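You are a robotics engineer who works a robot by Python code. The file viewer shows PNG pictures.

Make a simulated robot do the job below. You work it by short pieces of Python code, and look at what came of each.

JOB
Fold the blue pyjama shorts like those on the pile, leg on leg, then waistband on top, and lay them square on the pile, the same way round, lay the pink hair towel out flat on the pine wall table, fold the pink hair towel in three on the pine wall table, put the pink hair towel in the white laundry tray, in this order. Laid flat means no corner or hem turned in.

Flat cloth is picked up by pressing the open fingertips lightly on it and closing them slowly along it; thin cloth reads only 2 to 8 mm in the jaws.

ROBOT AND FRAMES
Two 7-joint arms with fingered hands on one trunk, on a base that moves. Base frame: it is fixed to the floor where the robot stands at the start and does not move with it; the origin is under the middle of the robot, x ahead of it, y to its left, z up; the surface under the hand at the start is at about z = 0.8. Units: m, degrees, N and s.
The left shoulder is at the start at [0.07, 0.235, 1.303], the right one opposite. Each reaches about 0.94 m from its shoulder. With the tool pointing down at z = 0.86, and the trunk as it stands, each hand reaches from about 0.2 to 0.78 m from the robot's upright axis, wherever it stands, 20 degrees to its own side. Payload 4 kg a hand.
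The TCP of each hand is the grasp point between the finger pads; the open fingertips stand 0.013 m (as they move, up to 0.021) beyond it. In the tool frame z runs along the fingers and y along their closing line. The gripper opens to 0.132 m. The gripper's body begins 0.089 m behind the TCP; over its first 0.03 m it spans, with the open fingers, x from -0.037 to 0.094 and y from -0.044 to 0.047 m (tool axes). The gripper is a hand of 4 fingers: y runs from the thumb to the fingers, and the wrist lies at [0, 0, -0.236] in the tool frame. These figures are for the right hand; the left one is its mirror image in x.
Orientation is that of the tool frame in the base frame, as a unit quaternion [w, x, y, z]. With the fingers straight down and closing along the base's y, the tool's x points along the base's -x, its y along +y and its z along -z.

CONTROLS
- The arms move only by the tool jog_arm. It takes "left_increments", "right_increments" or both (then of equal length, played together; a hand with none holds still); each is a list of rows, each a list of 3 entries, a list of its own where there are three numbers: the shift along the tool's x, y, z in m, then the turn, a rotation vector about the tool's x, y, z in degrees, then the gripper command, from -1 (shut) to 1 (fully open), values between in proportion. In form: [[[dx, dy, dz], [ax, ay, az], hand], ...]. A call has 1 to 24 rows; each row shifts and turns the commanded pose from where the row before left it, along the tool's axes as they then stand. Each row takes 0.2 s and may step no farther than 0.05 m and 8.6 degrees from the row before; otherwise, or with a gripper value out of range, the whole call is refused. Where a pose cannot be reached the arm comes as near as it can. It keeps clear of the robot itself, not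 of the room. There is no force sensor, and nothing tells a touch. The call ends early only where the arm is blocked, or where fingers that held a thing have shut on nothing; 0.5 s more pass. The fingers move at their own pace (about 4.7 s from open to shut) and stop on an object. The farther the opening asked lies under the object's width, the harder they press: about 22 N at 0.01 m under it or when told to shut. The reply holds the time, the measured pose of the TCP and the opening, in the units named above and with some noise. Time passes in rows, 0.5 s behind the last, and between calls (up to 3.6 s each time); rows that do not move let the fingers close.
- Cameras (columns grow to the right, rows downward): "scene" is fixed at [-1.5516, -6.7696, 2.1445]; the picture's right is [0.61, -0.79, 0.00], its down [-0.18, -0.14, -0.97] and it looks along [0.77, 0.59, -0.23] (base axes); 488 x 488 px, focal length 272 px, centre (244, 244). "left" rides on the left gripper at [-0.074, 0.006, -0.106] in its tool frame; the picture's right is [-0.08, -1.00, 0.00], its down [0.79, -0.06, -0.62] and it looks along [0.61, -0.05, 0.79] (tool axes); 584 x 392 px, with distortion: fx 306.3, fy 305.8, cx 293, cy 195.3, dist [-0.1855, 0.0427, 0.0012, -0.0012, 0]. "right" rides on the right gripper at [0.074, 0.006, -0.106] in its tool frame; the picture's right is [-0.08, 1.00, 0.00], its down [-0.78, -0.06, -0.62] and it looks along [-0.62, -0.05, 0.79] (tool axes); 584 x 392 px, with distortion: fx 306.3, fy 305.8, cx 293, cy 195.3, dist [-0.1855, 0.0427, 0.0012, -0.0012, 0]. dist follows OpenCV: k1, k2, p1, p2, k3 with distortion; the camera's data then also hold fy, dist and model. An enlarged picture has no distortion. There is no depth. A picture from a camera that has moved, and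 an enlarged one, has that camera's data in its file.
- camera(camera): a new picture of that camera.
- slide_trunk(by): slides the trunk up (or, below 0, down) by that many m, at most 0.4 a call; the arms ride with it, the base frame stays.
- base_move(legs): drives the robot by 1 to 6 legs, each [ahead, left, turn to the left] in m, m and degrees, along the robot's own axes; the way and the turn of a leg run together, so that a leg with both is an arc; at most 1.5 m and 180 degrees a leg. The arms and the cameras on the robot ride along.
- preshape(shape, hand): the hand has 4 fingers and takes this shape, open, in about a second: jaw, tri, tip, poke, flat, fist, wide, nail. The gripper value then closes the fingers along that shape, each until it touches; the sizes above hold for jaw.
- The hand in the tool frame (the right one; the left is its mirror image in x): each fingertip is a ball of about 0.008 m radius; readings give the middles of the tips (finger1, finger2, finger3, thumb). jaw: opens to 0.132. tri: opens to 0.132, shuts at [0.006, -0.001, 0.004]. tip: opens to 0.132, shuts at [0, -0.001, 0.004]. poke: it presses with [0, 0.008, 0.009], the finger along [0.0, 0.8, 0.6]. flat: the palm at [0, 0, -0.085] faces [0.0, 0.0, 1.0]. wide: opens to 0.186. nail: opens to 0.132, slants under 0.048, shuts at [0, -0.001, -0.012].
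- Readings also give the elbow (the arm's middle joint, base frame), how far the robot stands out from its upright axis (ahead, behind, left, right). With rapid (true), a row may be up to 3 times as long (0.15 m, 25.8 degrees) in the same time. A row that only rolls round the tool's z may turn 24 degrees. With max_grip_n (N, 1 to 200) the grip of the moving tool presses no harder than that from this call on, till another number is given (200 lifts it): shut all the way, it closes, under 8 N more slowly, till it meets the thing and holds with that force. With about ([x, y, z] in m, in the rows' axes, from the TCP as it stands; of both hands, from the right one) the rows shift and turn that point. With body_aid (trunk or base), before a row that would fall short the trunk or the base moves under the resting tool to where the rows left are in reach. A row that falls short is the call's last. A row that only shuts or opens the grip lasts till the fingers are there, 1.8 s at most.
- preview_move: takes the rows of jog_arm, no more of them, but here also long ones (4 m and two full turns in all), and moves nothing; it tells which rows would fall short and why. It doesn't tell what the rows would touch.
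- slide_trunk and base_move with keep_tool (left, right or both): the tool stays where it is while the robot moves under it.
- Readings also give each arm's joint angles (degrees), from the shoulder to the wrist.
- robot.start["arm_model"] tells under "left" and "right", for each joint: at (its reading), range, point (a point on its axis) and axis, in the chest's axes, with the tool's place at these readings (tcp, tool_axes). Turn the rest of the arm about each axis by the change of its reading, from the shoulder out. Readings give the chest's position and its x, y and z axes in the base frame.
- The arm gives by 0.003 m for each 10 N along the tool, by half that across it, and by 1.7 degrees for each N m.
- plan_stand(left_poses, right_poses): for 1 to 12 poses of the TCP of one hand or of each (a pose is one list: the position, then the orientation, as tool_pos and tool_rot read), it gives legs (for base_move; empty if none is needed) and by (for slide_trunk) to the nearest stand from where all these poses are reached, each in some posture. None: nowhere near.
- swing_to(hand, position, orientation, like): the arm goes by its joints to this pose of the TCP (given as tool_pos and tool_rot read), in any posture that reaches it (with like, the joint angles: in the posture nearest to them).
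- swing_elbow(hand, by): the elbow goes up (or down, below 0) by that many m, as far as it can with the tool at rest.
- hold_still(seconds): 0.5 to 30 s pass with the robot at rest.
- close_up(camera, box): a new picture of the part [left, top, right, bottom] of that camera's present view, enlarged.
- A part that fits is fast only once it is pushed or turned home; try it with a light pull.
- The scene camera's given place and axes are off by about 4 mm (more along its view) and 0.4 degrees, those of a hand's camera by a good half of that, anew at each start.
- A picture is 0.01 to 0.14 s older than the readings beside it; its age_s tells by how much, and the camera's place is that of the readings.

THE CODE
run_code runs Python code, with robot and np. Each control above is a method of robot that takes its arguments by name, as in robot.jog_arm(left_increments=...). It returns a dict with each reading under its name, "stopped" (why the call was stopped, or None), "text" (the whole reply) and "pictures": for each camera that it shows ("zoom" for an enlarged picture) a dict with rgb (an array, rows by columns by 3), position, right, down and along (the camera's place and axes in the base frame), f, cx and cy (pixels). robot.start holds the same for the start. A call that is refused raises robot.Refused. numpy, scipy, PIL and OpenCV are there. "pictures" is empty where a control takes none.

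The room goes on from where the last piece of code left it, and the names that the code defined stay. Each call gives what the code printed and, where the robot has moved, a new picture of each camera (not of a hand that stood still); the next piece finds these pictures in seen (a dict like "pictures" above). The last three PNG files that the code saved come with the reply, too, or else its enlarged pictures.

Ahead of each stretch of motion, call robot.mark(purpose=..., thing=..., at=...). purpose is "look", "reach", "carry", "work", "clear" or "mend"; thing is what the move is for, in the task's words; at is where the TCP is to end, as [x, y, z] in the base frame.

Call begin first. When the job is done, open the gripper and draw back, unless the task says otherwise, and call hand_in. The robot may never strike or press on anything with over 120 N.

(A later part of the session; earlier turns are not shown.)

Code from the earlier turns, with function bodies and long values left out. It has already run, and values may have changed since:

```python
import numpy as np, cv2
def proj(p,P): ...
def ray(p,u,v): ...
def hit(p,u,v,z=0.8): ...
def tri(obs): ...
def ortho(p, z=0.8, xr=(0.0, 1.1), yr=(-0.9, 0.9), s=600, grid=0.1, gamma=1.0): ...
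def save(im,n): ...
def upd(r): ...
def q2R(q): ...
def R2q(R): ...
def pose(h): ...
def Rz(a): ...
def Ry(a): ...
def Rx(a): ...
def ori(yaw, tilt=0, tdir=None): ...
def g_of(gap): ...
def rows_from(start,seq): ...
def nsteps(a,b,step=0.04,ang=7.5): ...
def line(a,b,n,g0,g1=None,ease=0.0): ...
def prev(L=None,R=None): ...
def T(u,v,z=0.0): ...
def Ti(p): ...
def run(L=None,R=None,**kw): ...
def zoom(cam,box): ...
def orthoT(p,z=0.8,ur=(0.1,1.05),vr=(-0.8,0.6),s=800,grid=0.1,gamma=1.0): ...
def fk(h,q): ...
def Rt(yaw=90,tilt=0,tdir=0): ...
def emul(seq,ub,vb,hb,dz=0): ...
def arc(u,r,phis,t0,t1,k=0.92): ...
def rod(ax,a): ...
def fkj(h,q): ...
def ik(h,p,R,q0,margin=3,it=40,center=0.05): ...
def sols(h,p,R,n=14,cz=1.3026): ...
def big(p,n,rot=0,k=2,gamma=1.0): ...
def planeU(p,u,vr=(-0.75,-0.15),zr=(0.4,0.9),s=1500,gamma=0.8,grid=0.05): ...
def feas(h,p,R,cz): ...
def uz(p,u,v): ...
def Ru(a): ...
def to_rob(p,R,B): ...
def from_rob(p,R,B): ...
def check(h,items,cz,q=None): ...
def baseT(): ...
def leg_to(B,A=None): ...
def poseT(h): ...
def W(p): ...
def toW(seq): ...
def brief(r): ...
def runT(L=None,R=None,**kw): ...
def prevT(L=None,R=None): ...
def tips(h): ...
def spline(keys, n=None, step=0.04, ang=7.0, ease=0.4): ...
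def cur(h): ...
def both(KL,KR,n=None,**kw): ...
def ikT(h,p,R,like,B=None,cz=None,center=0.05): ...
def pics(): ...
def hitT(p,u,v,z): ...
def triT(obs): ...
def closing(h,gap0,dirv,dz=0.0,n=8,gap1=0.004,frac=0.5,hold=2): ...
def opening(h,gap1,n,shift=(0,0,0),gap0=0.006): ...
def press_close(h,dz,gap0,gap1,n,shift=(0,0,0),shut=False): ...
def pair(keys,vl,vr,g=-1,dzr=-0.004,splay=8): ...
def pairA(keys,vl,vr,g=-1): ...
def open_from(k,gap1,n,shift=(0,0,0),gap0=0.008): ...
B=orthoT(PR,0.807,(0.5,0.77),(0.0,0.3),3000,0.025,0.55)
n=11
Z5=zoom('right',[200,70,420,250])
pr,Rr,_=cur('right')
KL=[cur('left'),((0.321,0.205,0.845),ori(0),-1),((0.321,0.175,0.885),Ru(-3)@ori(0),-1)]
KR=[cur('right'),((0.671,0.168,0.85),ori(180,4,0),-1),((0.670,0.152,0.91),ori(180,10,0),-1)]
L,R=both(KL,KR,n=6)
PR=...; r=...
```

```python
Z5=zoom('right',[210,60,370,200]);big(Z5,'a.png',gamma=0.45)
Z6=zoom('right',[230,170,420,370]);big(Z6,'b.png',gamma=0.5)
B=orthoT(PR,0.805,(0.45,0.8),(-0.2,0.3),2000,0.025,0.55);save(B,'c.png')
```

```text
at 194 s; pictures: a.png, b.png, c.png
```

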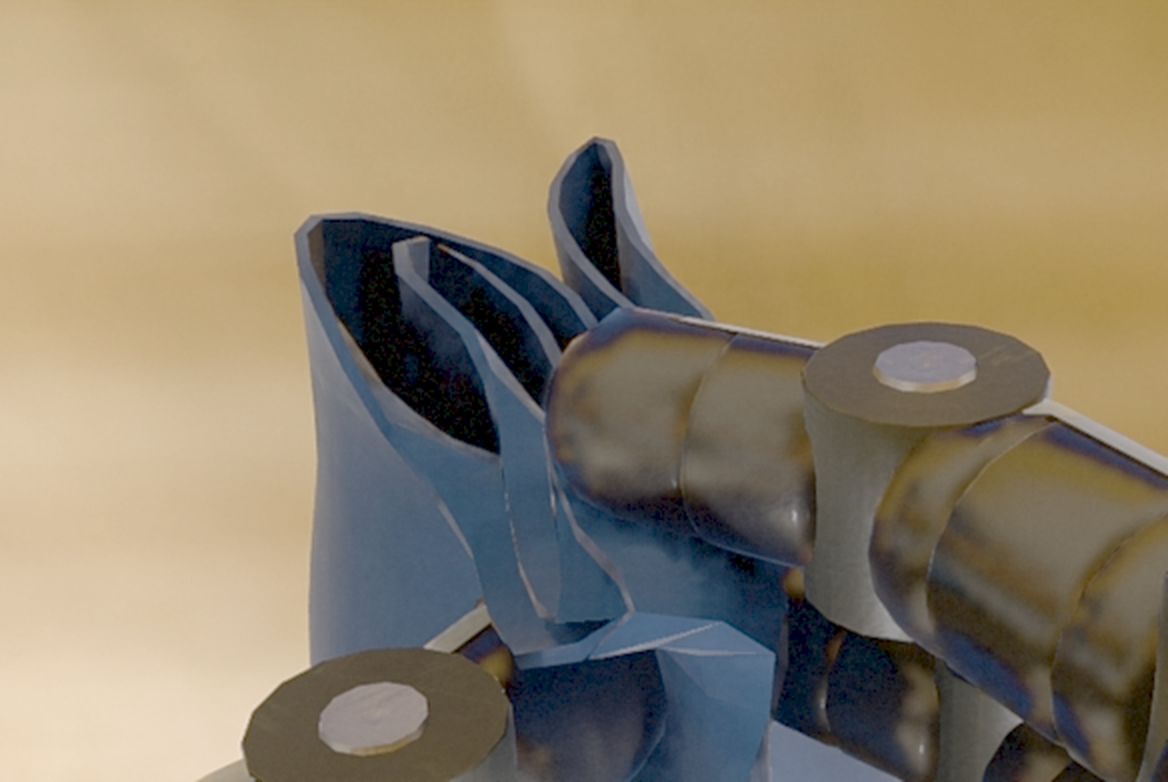

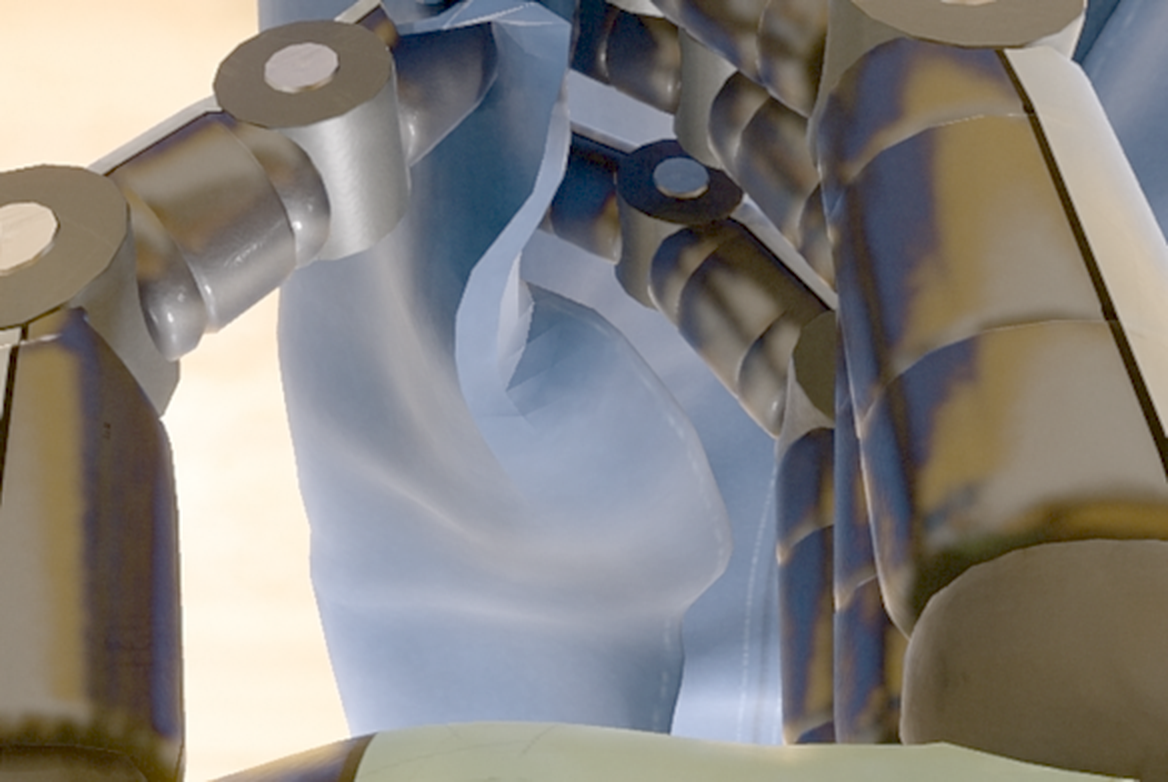

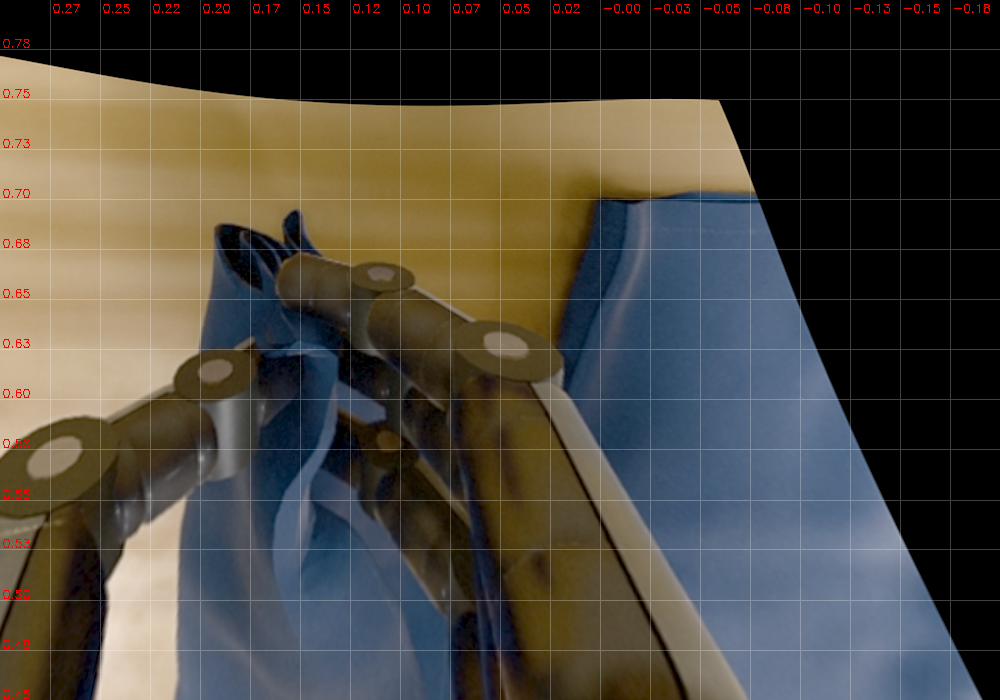

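```python
robot.mark(purpose='mend',thing='blue pyjama shorts, left hem corner',at=W((0.668,0.13,0.90)))
KL=[cur('left'),((0.321,0.135,0.925),Ru(-5)@ori(0),-1)]
KR=[cur('right'),((0.668,0.135,0.90),ori(180,10,0),-1)]
L,R=both(KL,KR,n=4)
R+=open_from(R[-1],0.065,7,shift=(0,-0.008,0.0));L+=[L[-1]]*7
r=runT(L,R)
PL,PR=pics()
big(PL,'a.png',gamma=0.6);big(PR,'b.png',gamma=0.6)
B=orthoT(PR,0.808,(0.45,0.8),(-0.15,0.35),2000,0.025,0.55);save(B,'c.png')
```

```text
t 196.5 stopped None
  left uvz [0.3206 0.1343 0.9241] z-axis [-0.001 -0.089 -0.996] y-axis [-0.001  0.996 -0.089] gap 0.0 q [105.5, 24.7, -112.3, 134.1, -64.1, 0.0, -98.3] elb [0.25 0.41 1.34]
  right uvz [0.6676 0.1271 0.8997] z-axis [ 0.178 -0.004 -0.984] y-axis [-0.004 -1.     0.004] gap 0.0477 q [100.0, 7.9, -120.0, 71.1, -65.8, 8.0, -90.2] elb [ 0.53 -0.13  1.31]
  base [ 0.044 -0.072 24.6  ] chest z 1.2633
at 197 s; pictures: scene, right, left, a.png, b.png, c.png
```

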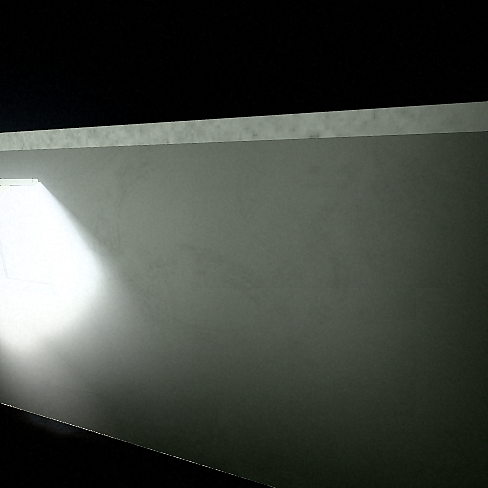

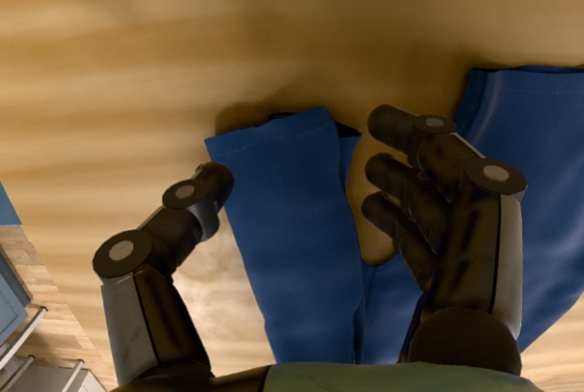

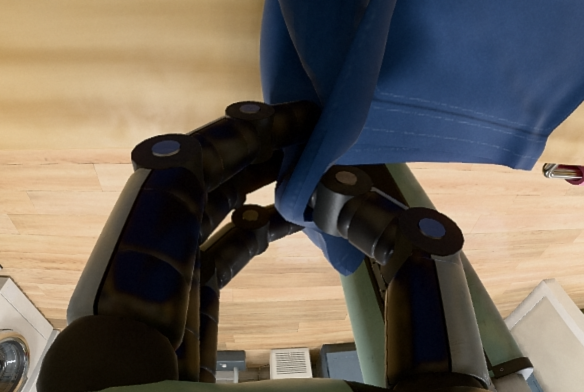

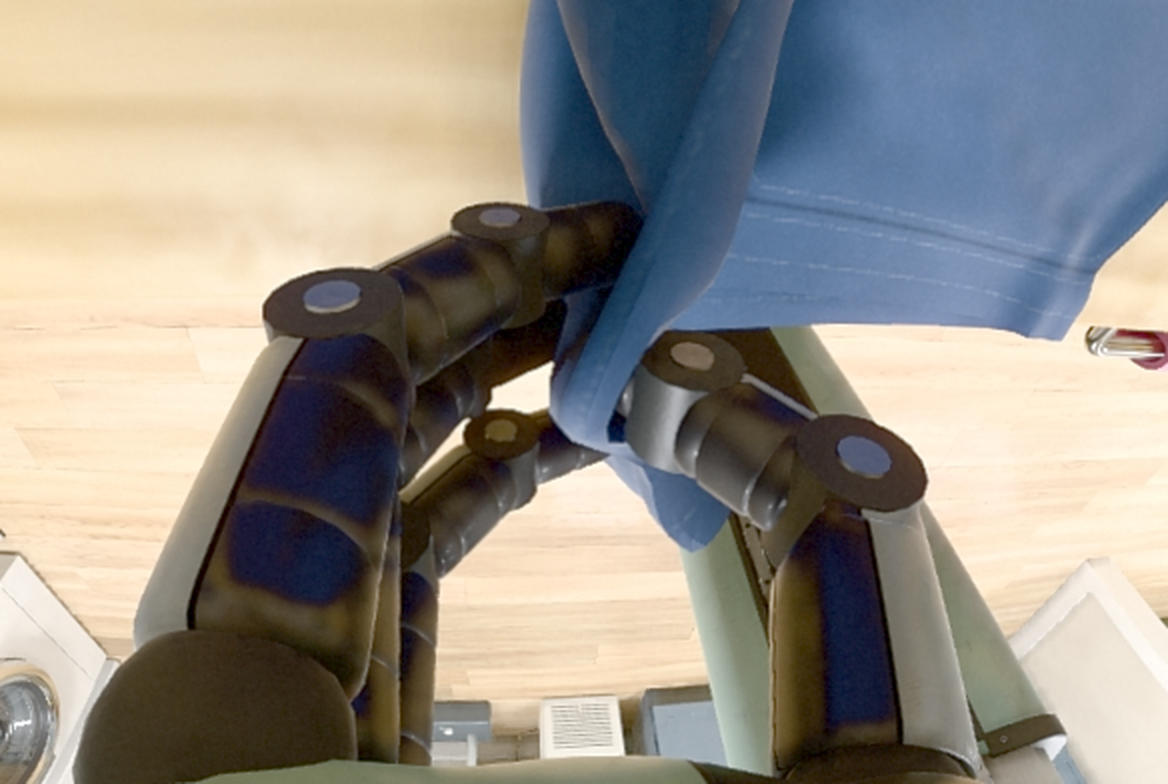

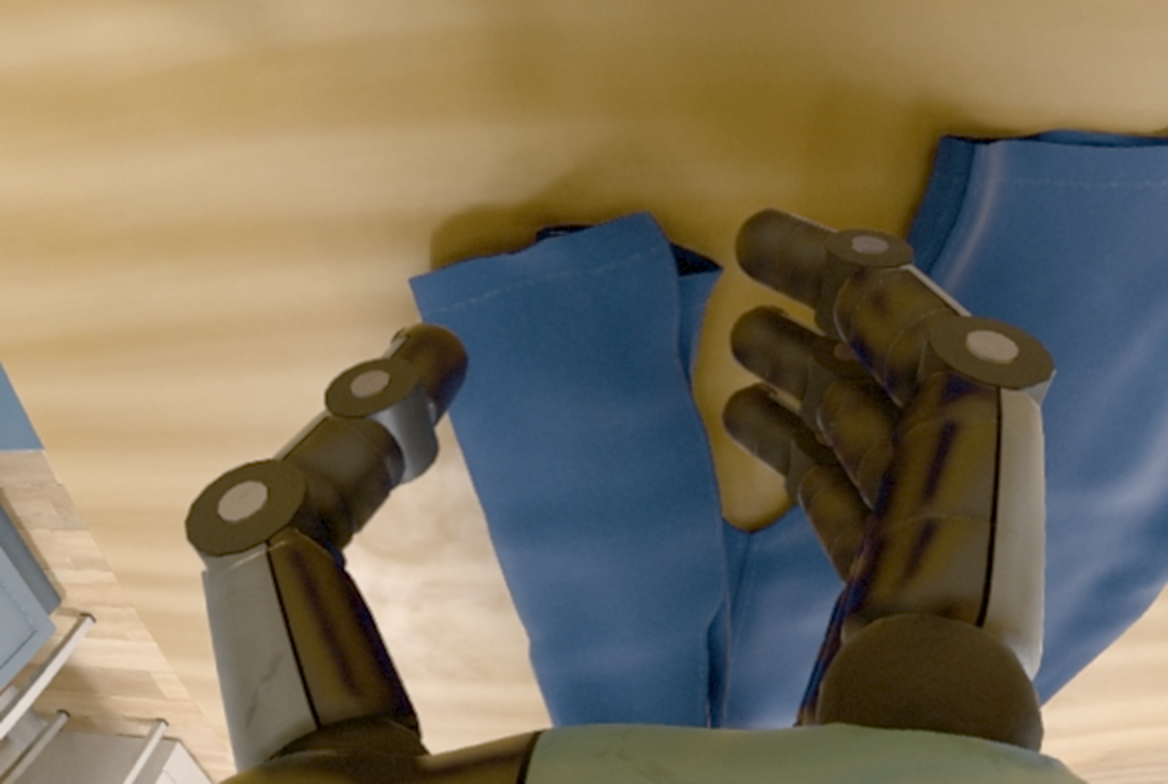

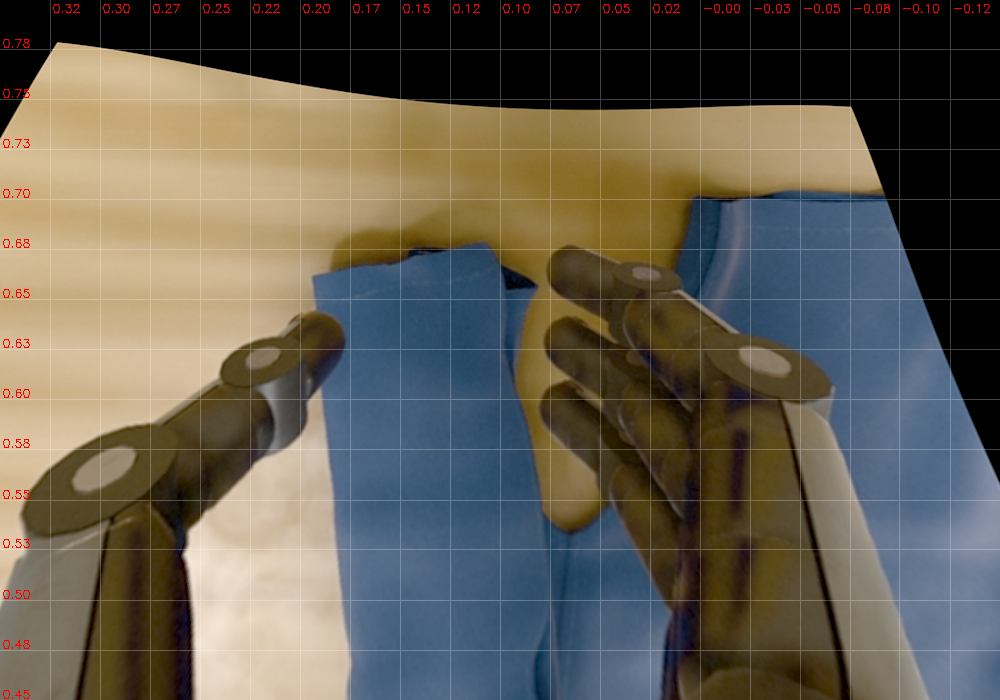

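```python
print(tips('left'))
PRa=PR
Za=zoom('right',[190,90,390,290]);big(Za,'a.png',gamma=0.45)
robot.mark(purpose='mend',thing='blue pyjama shorts, left hem corner',at=W((0.65,0.10,0.84)))
_,R=both(None,[cur('right'),((0.652,0.098,0.862),ori(180,3,0),g_of(0.065))],n=4)
r=runT(None,R)
PL,PR=pics()
Zb=zoom('right',[140,80,400,300]);big(Zb,'b.png',gamma=0.45)
big(PR,'c.png',gamma=0.5)
```

```text
[[0.3442 0.1331 0.9233]
 [0.3209 0.1448 0.9171]
 [0.2972 0.1335 0.9238]
 [0.3202 0.1292 0.9236]]
t 198.0 stopped None
  left uvz [0.3207 0.1344 0.9243] z-axis [-0.001 -0.089 -0.996] y-axis [-0.001  0.996 -0.089] gap 0.0 q [105.5, 24.8, -112.3, 134.1, -64.1, 0.0, -98.4] elb [0.25 0.41 1.34]
  right uvz [0.6524 0.0975 0.8623] z-axis [ 0.049  0.003 -0.999] y-axis [ 0.003 -1.    -0.003] gap 0.0642 q [96.4, 12.2, -120.2, 71.8, -63.7, 11.7, -93.8] elb [ 0.54 -0.15  1.29]
  base [ 0.044 -0.072 24.6  ] chest z 1.2633
at 198 s; pictures: scene, right, a.png, b.png, c.png
```

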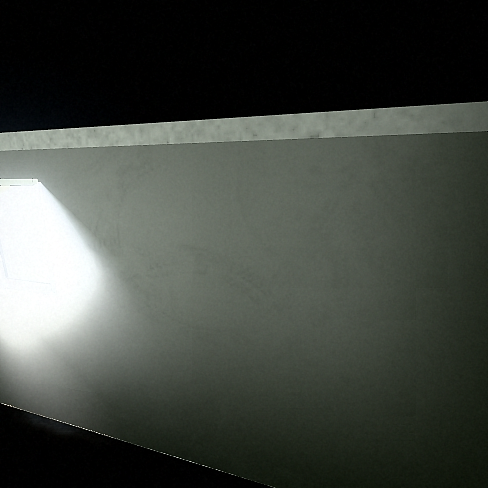

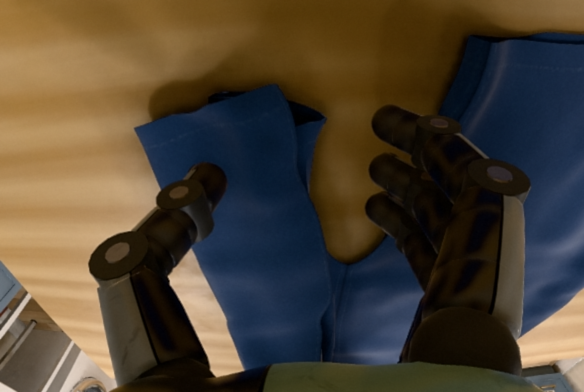

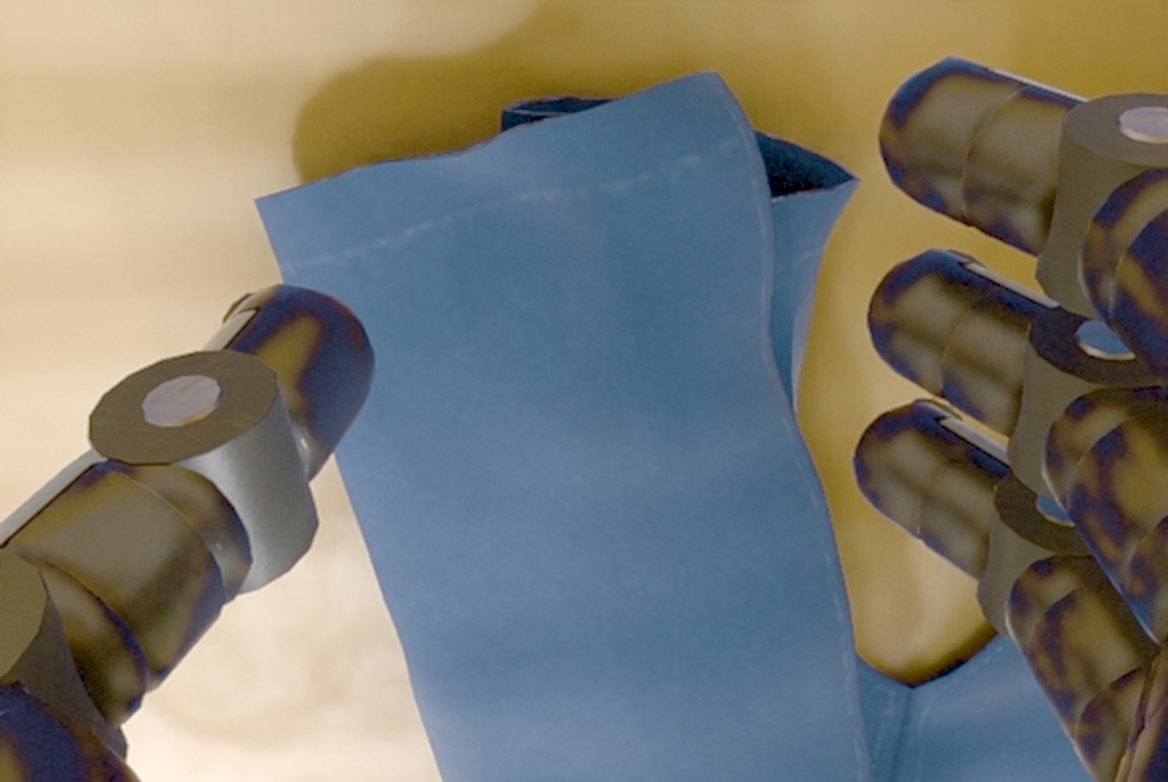

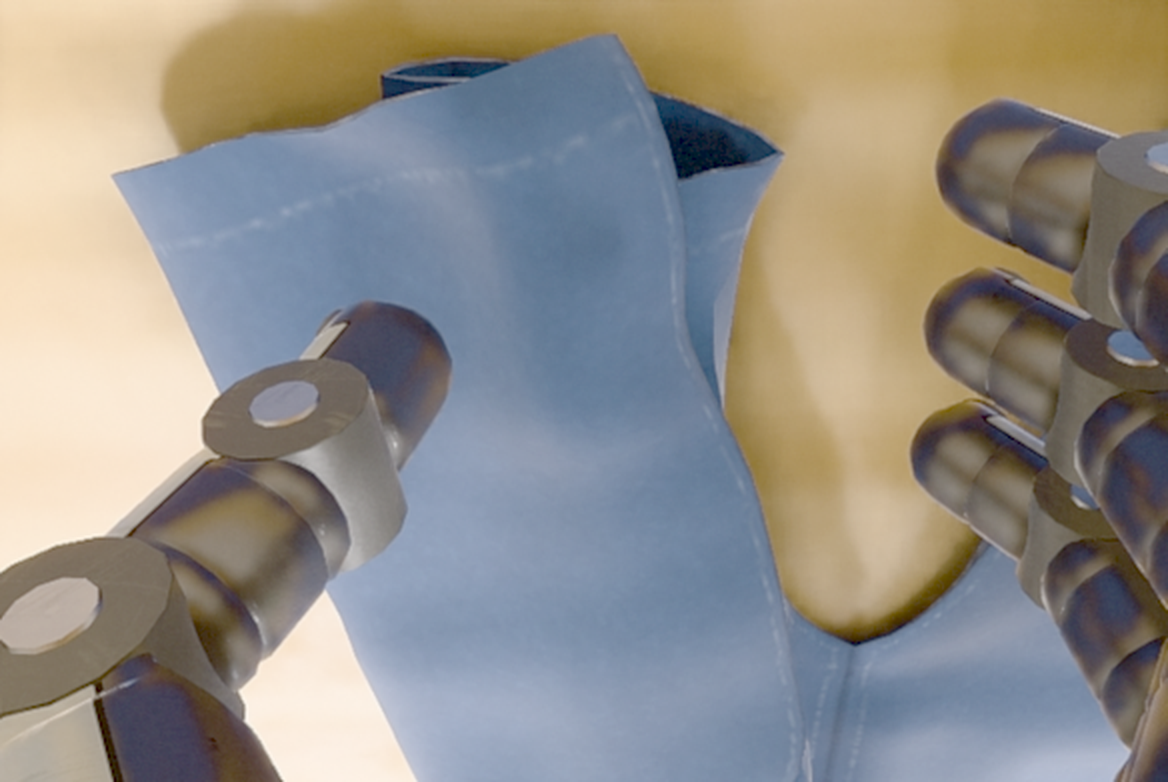

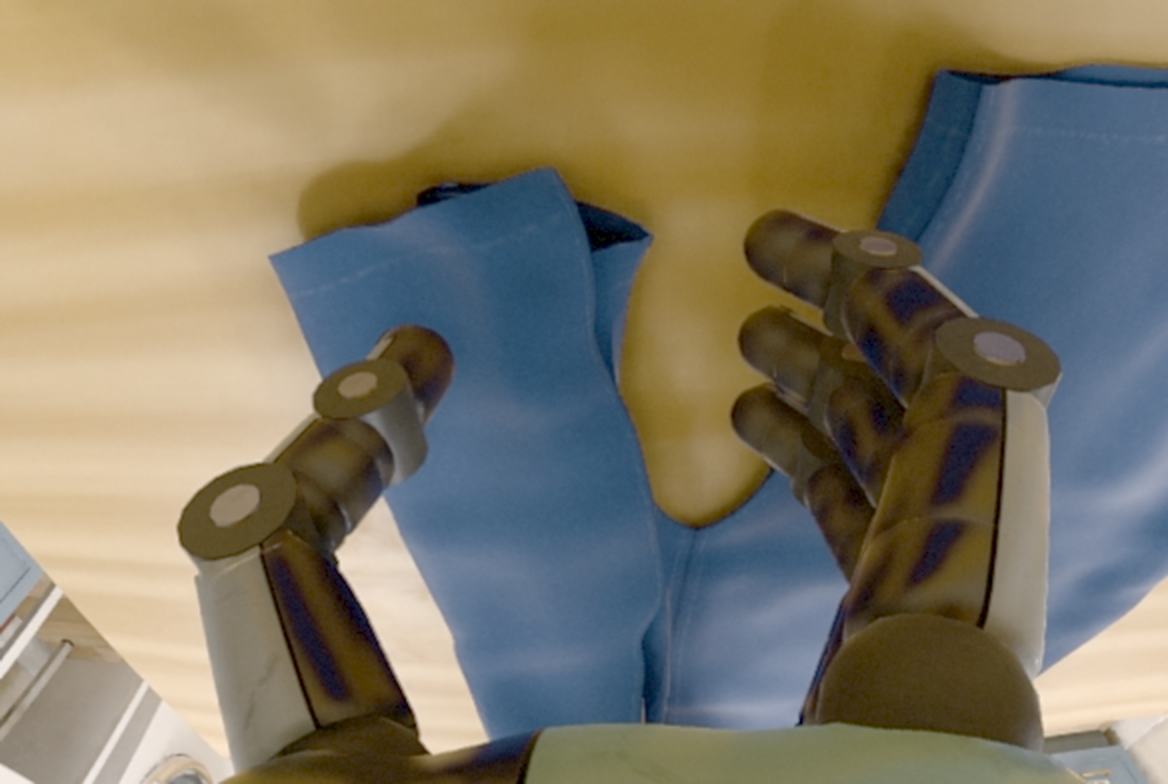

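```python
for nm,a,b in [('flap corner',(715,73),(614,35)),('left fold',(256,200),(111,175)),('right fold',(859,180),(784,153)),('inner corner',(503,105),(383,72)),('crotch',(912,686),(857,642)),('seam bend',(768,335),(683,335)),('hem mid',(470,150),(335,124))]:
    print(nm,triT([(Za,a[0]/2,a[1]/2),(Zb,b[0]/2,b[1]/2)]))
# seam polyline stereo
sa=np.array([(752,130),(765,180),(774,240),(769,320),(778,370),(798,425),(826,500),(845,580),(856,660),(866,760)])/2
sb=np.array([(614,35),(645,85),(668,140),(682,200),(687,260),(686,330),(700,370),(722,415),(752,480),(775,560),(790,620),(800,690),(808,770)])/2
from scipy.interpolate import interp1d
tt=np.linspace(0,len(sb)-1,600);sbd=np.stack([np.interp(tt,np.arange(len(sb)),sb[:,i]) for i in(0,1)],1)
for a in sa:
    zs=np.linspace(0.795,0.88,171);P=np.array([hit(Za,a[0],a[1],z) for z in zs]);uv=proj(Zb,P)
    d=np.linalg.norm(uv[:,None]-sbd[None],axis=2).min(1);i=d.argmin();print(np.round(Ti(P[i]),3),round(d[i],2))
```

```text
flap corner (array([0.677 , 0.1059, 0.8026]), [array([0.1, 0.2]), array([-0.1, -0.3])])
left fold (array([0.6623, 0.1926, 0.8108]), [array([-0.1, -0.1]), array([0.1, 0.1])])
right fold (array([0.6533, 0.0782, 0.7982]), [array([0.3, 0.4]), array([-0.3, -0.5])])
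inner corner (array([0.6737, 0.1455, 0.8014]), [array([0.3, 0.8]), array([-0.4, -1. ])])
crotch (array([0.5224, 0.0612, 0.7967]), [array([0.8, 0.5]), array([-0.7, -0.5])])
seam bend (array([0.6315, 0.0984, 0.8215]), [array([1.8, 1.9]), array([-1.9, -2.1])])
hem mid (array([0.6695, 0.151 , 0.8144]), [array([-0. , -0.1]), array([0., 0.])])
[0.668 0.1   0.81 ] 0.18
[0.658 0.098 0.809] 0.11
[0.647 0.097 0.812] 0.17
[0.629 0.097 0.808] 0.09
[0.621 0.096 0.813] 0.14
[0.608 0.092 0.812] 0.16
[0.59  0.086 0.813] 0.09
[0.57  0.082 0.815] 0.13
[0.544 0.079 0.811] 0.15
[0.518 0.077 0.816] 0.25
at 198 s; pictures: none, as the robot has not moved
```

```python
robot.mark(purpose='work',thing='blue pyjama shorts, leg on leg',at=W((0.321,0.06,0.975)))
L,_=both([cur('left'),((0.321,0.10,0.955),Ru(-6)@ori(0),-1),((0.321,0.055,0.972),Ru(-8)@ori(0),-1)],None,n=5)
r=runT(L,None)
PL,PR=pics()
Zb=zoom('right',[140,80,440,360]);big(Zb,'b.png',gamma=0.45)
big(PR,'c.png',gamma=0.5);big(PL,'a.png',gamma=0.6);print(tips('left'))
```

```text
t 199.6 stopped None
  left uvz [0.3214 0.0546 0.9718] z-axis [ 0.003 -0.141 -0.99 ] y-axis [-0.001  0.99  -0.141] gap 0.0 q [109.2, 15.0, -103.3, 134.2, -63.3, 6.8, -85.5] elb [0.28 0.37 1.37]
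  right uvz [0.6523 0.0978 0.8622] z-axis [ 0.049  0.003 -0.999] y-axis [ 0.003 -1.    -0.003] gap 0.0644 q [96.5, 12.2, -120.1, 71.9, -63.8, 11.8, -93.7] elb [ 0.54 -0.15  1.29]
  base [ 0.044 -0.072 24.6  ] chest z 1.2626
[[0.345  0.0534 0.9711]
 [0.3219 0.0647 0.9643]
 [0.298  0.0538 0.9714]
 [0.3211 0.0495 0.9715]]
at 200 s; pictures: scene, left, b.png, c.png, a.png
```

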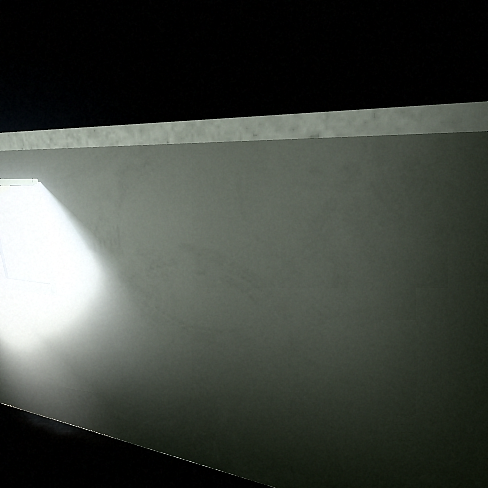

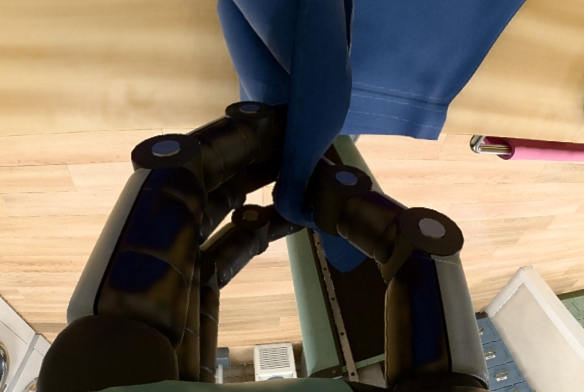

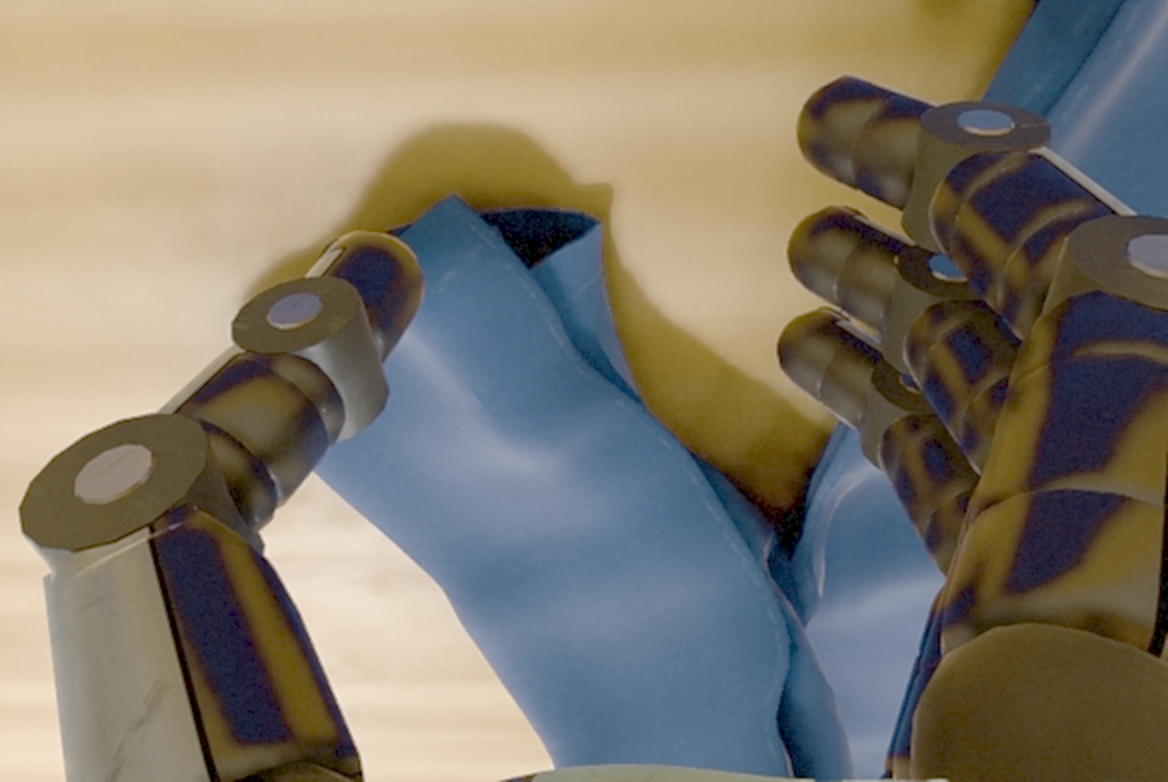

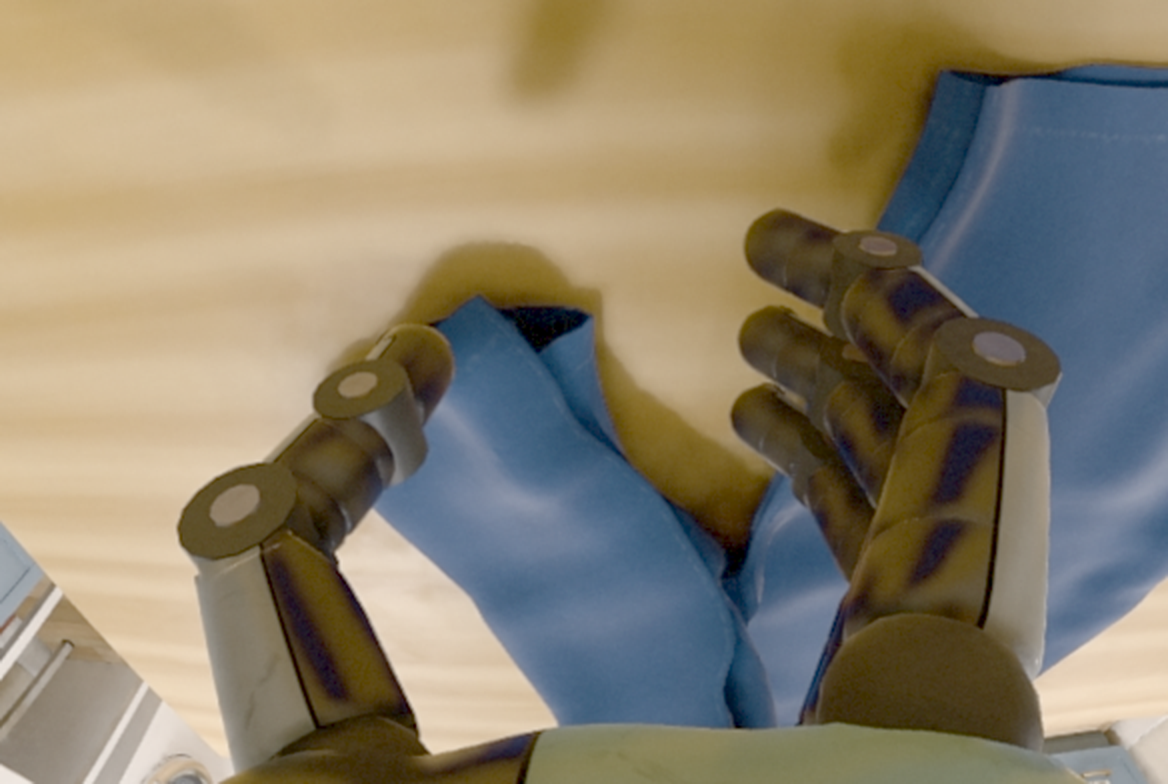

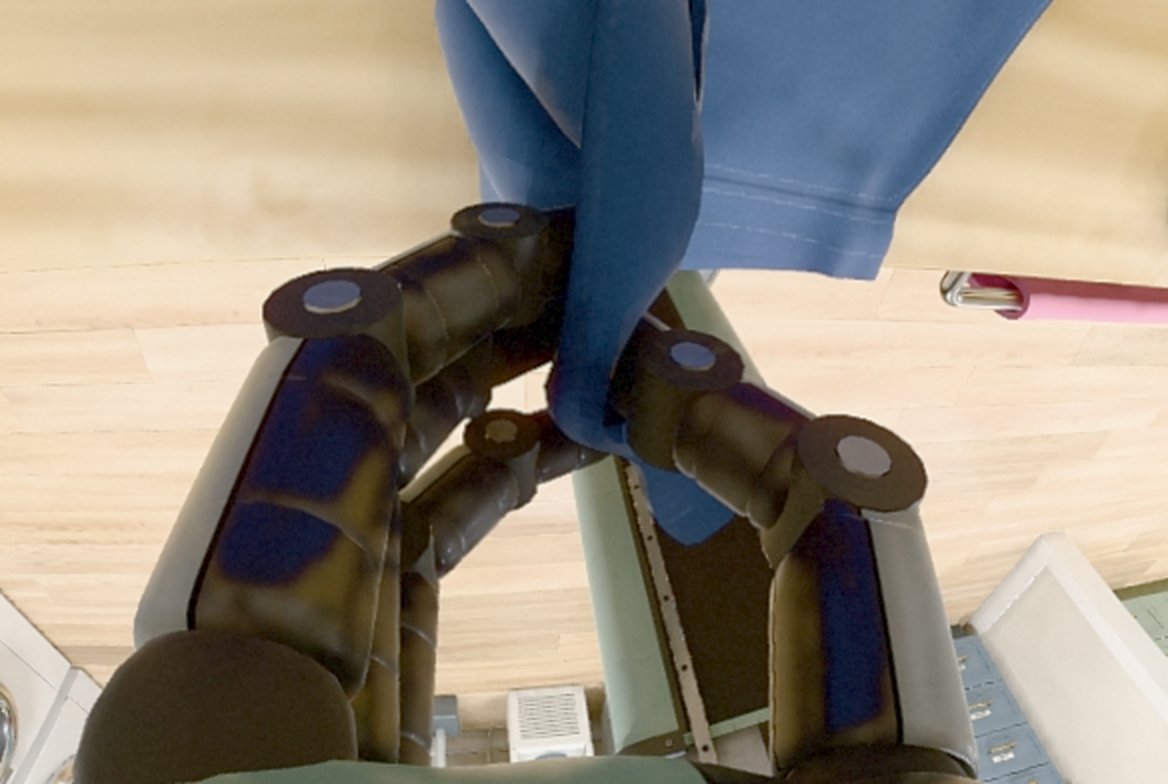

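```python
Za=Zb;PRa=PR
robot.mark(purpose='mend',thing='blue pyjama shorts, left side seam near the hem',at=W((0.57,0.08,0.83)))
_,R=both(None,[cur('right'),((0.615,0.075,0.875),Ru(8)@ori(198),g_of(0.065))],n=5)
r=prevT(None,R);print(r['text'][:60])
r=runT(None,R)
PL,PR=pics()
Zb=zoom('right',[140,60,440,360]);big(Zb,'b.png',gamma=0.45)
big(PR,'c.png',gamma=0.5);big(Za,'a.png',gamma=0.45)
```

```text
every row is in reach
right fingertips at the last pose, as now bent (base frame): [[0.585, 0.286, 0.866], [0.567, 0.271, 0.865], [0.55, 0.256, 0.864], [0.515, 0.333, 0.876]]
every row is in reach
right fingertips at the last pose, as 
t 202.0 stopped None
  left uvz [0.3215 0.0542 0.9717] z-axis [ 0.003 -0.141 -0.99 ] y-axis [-0.001  0.99  -0.141] gap 0.0 q [109.2, 15.1, -103.3, 134.2, -63.3, 6.8, -85.6] elb [0.28 0.37 1.37]
  right uvz [0.6158 0.0752 0.8746] z-axis [ 0.003  0.136 -0.991] y-axis [ 0.311 -0.942 -0.128] gap 0.0644 q [99.7, 23.9, -119.5, 89.9, -56.4, 8.3, -106.3] elb [ 0.55 -0.22  1.3 ]
  base [ 0.044 -0.072 24.6  ] chest z 1.2626
at 202 s; pictures: scene, right, b.png, c.png, a.png
```

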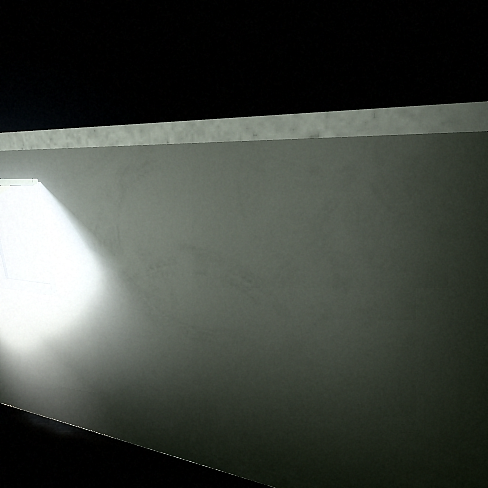

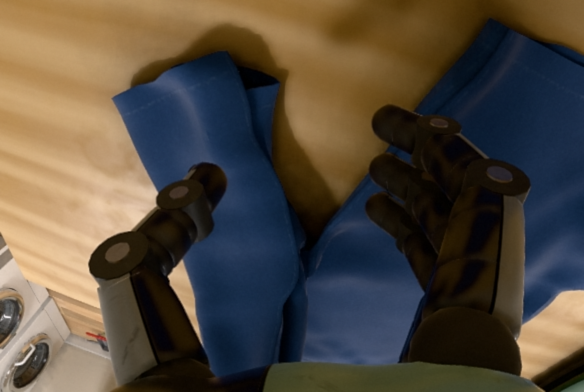

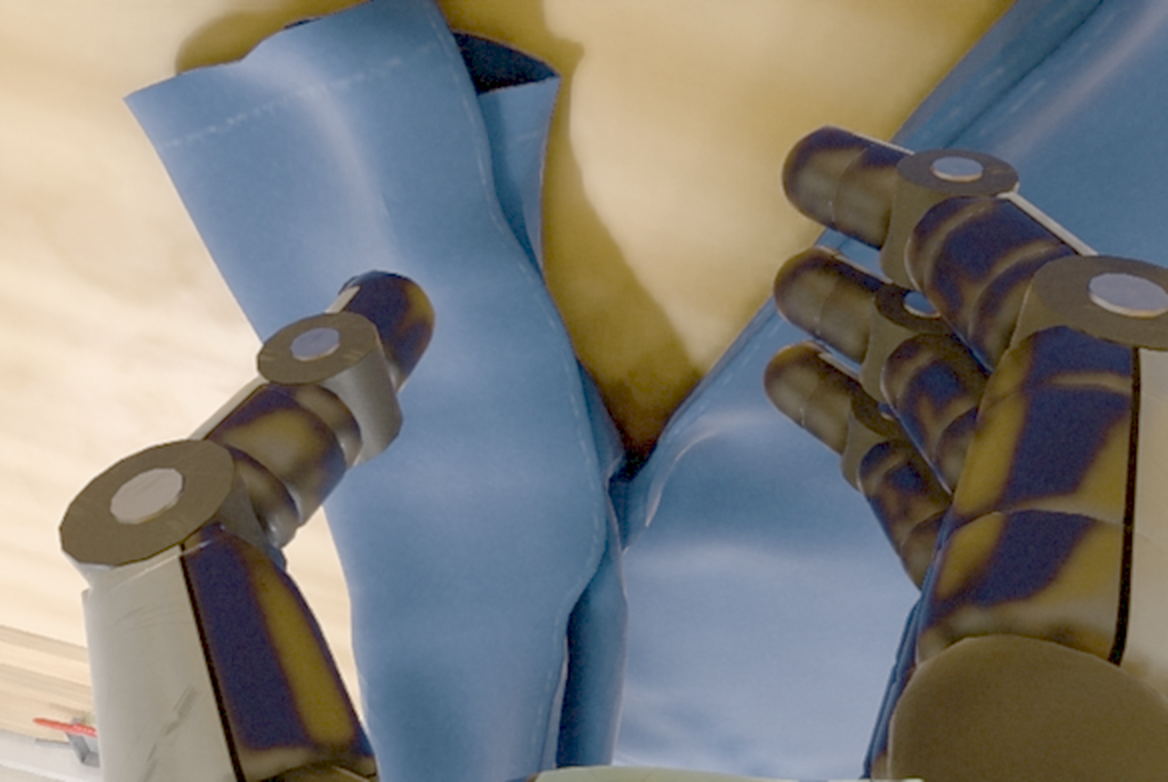

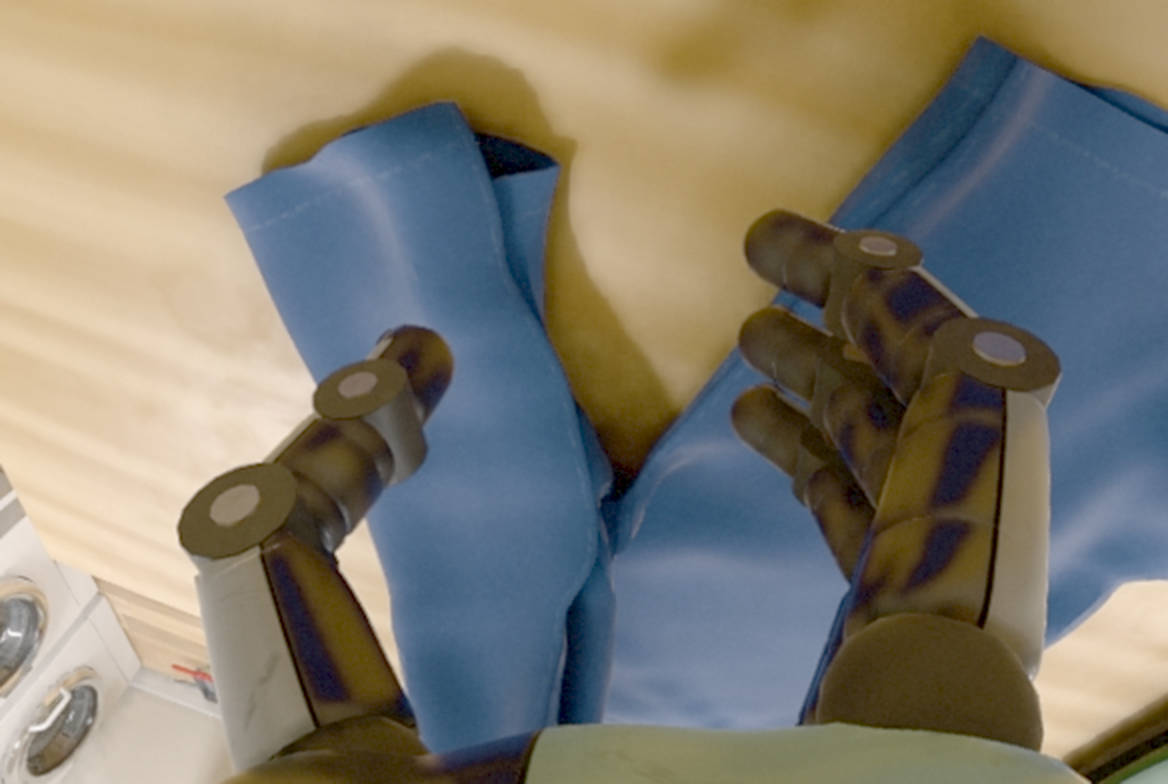

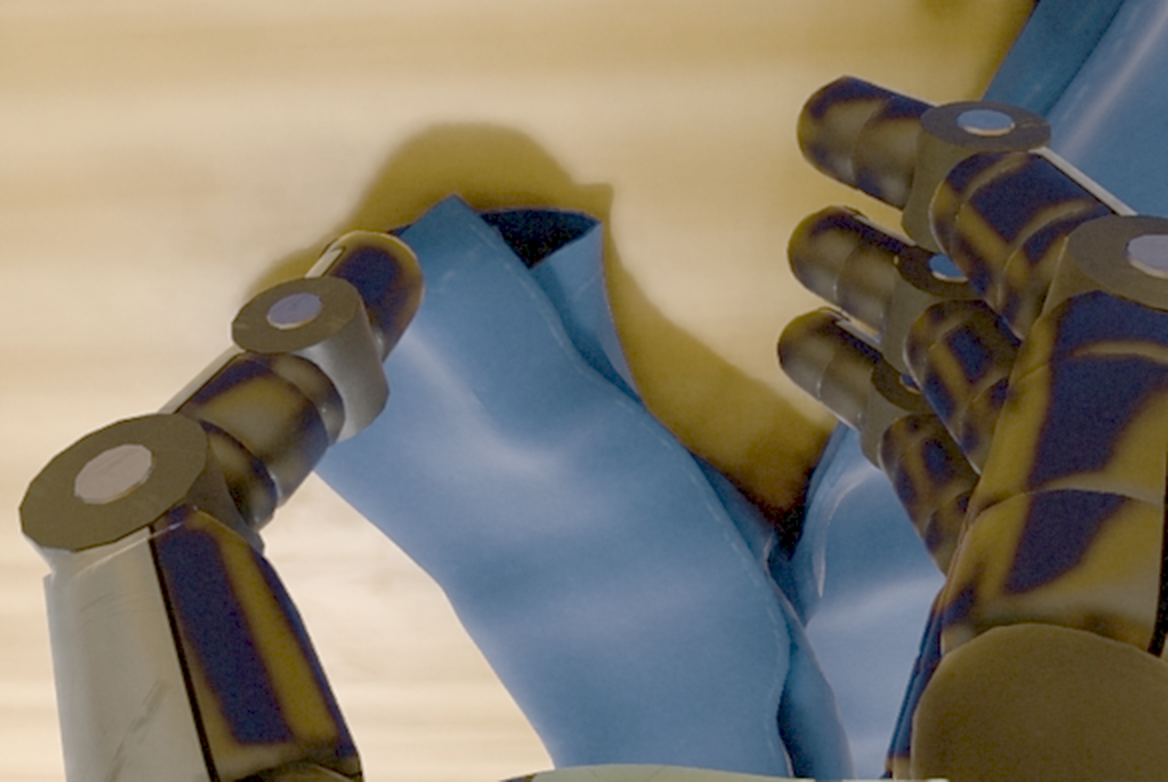

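```python
def stereo(Pa,sa,Pb,sb,zr=(0.79,0.95)):
    sa=np.array(sa)/2;sb=np.array(sb)/2
    tt=np.linspace(0,len(sb)-1,800);sbd=np.stack([np.interp(tt,np.arange(len(sb)),sb[:,i]) for i in(0,1)],1)
    for a in sa:
        zs=np.linspace(zr[0],zr[1],321);P=np.array([hit(Pa,a[0],a[1],z) for z in zs]);uv=proj(Pb,P)
        d=np.linalg.norm(uv[:,None]-sbd[None],axis=2).min(1);i=d.argmin();print(np.round(Ti(P[i]),3),round(d[i],2))
print(Ti(Za['position']),Ti(Zb['position']))
print('corner',triT([(PRa,480/2,295/2),(PR,454/2,102/2)]))
print('rfold',triT([(Za,600/2,220/2),(Zb,560/2,78/2)]))
stereo(Za,[(490,225),(528,268),(558,320),(585,362),(640,402),(690,452),(735,520),(768,575),(788,630),(786,680),(776,720)],Zb,[(436,0),(455,38),(476,95),(490,150),(498,200),(515,240),(543,282),(575,357),(592,430),(606,490),(606,540),(595,575),(570,612),(566,660),(556,760)])
print('lower fold')
stereo(Za,[(603,260),(610,320),(625,370),(700,460),(740,492),(772,530),(800,620),(830,680),(848,740)],Zb,[(558,90),(548,130),(542,200),(543,270),(580,362),(605,410),(625,445),(618,530),(626,600),(622,680),(613,760)])
```

```text
[0.72100721 0.09211328 0.9723    ] [0.68740508 0.0786182  0.9832    ]
corner (array([0.6439, 0.1301, 0.8114]), [array([ 0.5, -0.2]), array([-0.5,  0.1])])
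rfold (array([0.6312, 0.0979, 0.8042]), [array([ 0.8, -0.3]), array([-0.8,  0.1])])
[0.642 0.121 0.824] 0.15
[0.633 0.114 0.828] 0.1
[0.643 0.105 0.862] 0.14
[0.637 0.101 0.866] 0.04
[0.585 0.091 0.82 ] 0.1
[0.567 0.078 0.82 ] 0.09
[0.558 0.068 0.837] 0.06
[0.556 0.062 0.852] 0.02
[0.499 0.049 0.832] 0.07
[0.493 0.052 0.844] 0.13
[0.664 0.083 0.944] 0.05
lower fold
[0.615 0.099 0.796] 0.04
[0.591 0.098 0.79 ] 2.52
[0.572 0.095 0.79 ] 3.47
[0.568 0.076 0.824] 0.07
[0.538 0.062 0.81 ] 0.04
[0.554 0.058 0.838] 0.05
[0.623 0.071 0.908] 0.02
[0.528 0.047 0.864] 0.01
[0.481 0.035 0.856] 0.01
at 202 s; pictures: none, as the robot has not moved
```

```python
tv=np.array([np.cos(np.radians(30)),np.sin(np.radians(30)),0]);nv=np.array([-tv[1],tv[0],0])
def byfinger(F,R,gap): return (np.asarray(F,float)-R@np.array([0,gap/2+0.008,0.005]),R,g_of(gap))
RS=Rz(30)@Ru(12)@ori(180)
S0_=np.array([0.618,0.115,0.8175]);F0=S0_-0.018*nv
k1=byfinger(F0+[0,0,0.022],RS,0.09);k2=byfinger(F0,RS,0.09)
_,R=both(None,[cur('right'),k1],n=5);R+=line(k1[:2],k2[:2],3,k2[2],ease=0.5)
r=prevT(None,R);print(r['text'][:60])
r=runT(None,R)
PL,PR=pics();print(tips('right'))
Zb=zoom('right',[200,60,460,300]);big(Zb,'b.png',gamma=0.45)
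big(PR,'c.png',gamma=0.5)
```

```text
every row is in reach
right fingertips at the last pose, as now bent (base frame): [[0.547, 0.353, 0.82], [0.533, 0.335, 0.82], [0.519, 0.317, 0.82], [0.47, 0.385, 0.839]]
every row is in reach
right fingertips at the last pose, as 
t 204.0 stopped None
  left uvz [0.3215 0.0547 0.9717] z-axis [ 0.003 -0.141 -0.99 ] y-axis [-0.001  0.99  -0.141] gap 0.0 q [109.2, 15.1, -103.3, 134.2, -63.3, 6.8, -85.6] elb [0.28 0.37 1.37]
  right uvz [0.6013 0.1449 0.8342] z-axis [-0.104  0.182 -0.978] y-axis [ 0.487 -0.848 -0.21 ] gap 0.0891 q [93.4, 13.3, -120.5, 74.5, -51.2, 16.8, -119.5] elb [ 0.54 -0.16  1.27]
  base [ 0.044 -0.072 24.6  ] chest z 1.2626
[[0.6454 0.1133 0.8167]
 [0.6263 0.1007 0.8179]
 [0.606  0.0905 0.8174]
 [0.5736 0.1922 0.8414]]
at 204 s; pictures: scene, right, b.png, c.png
```

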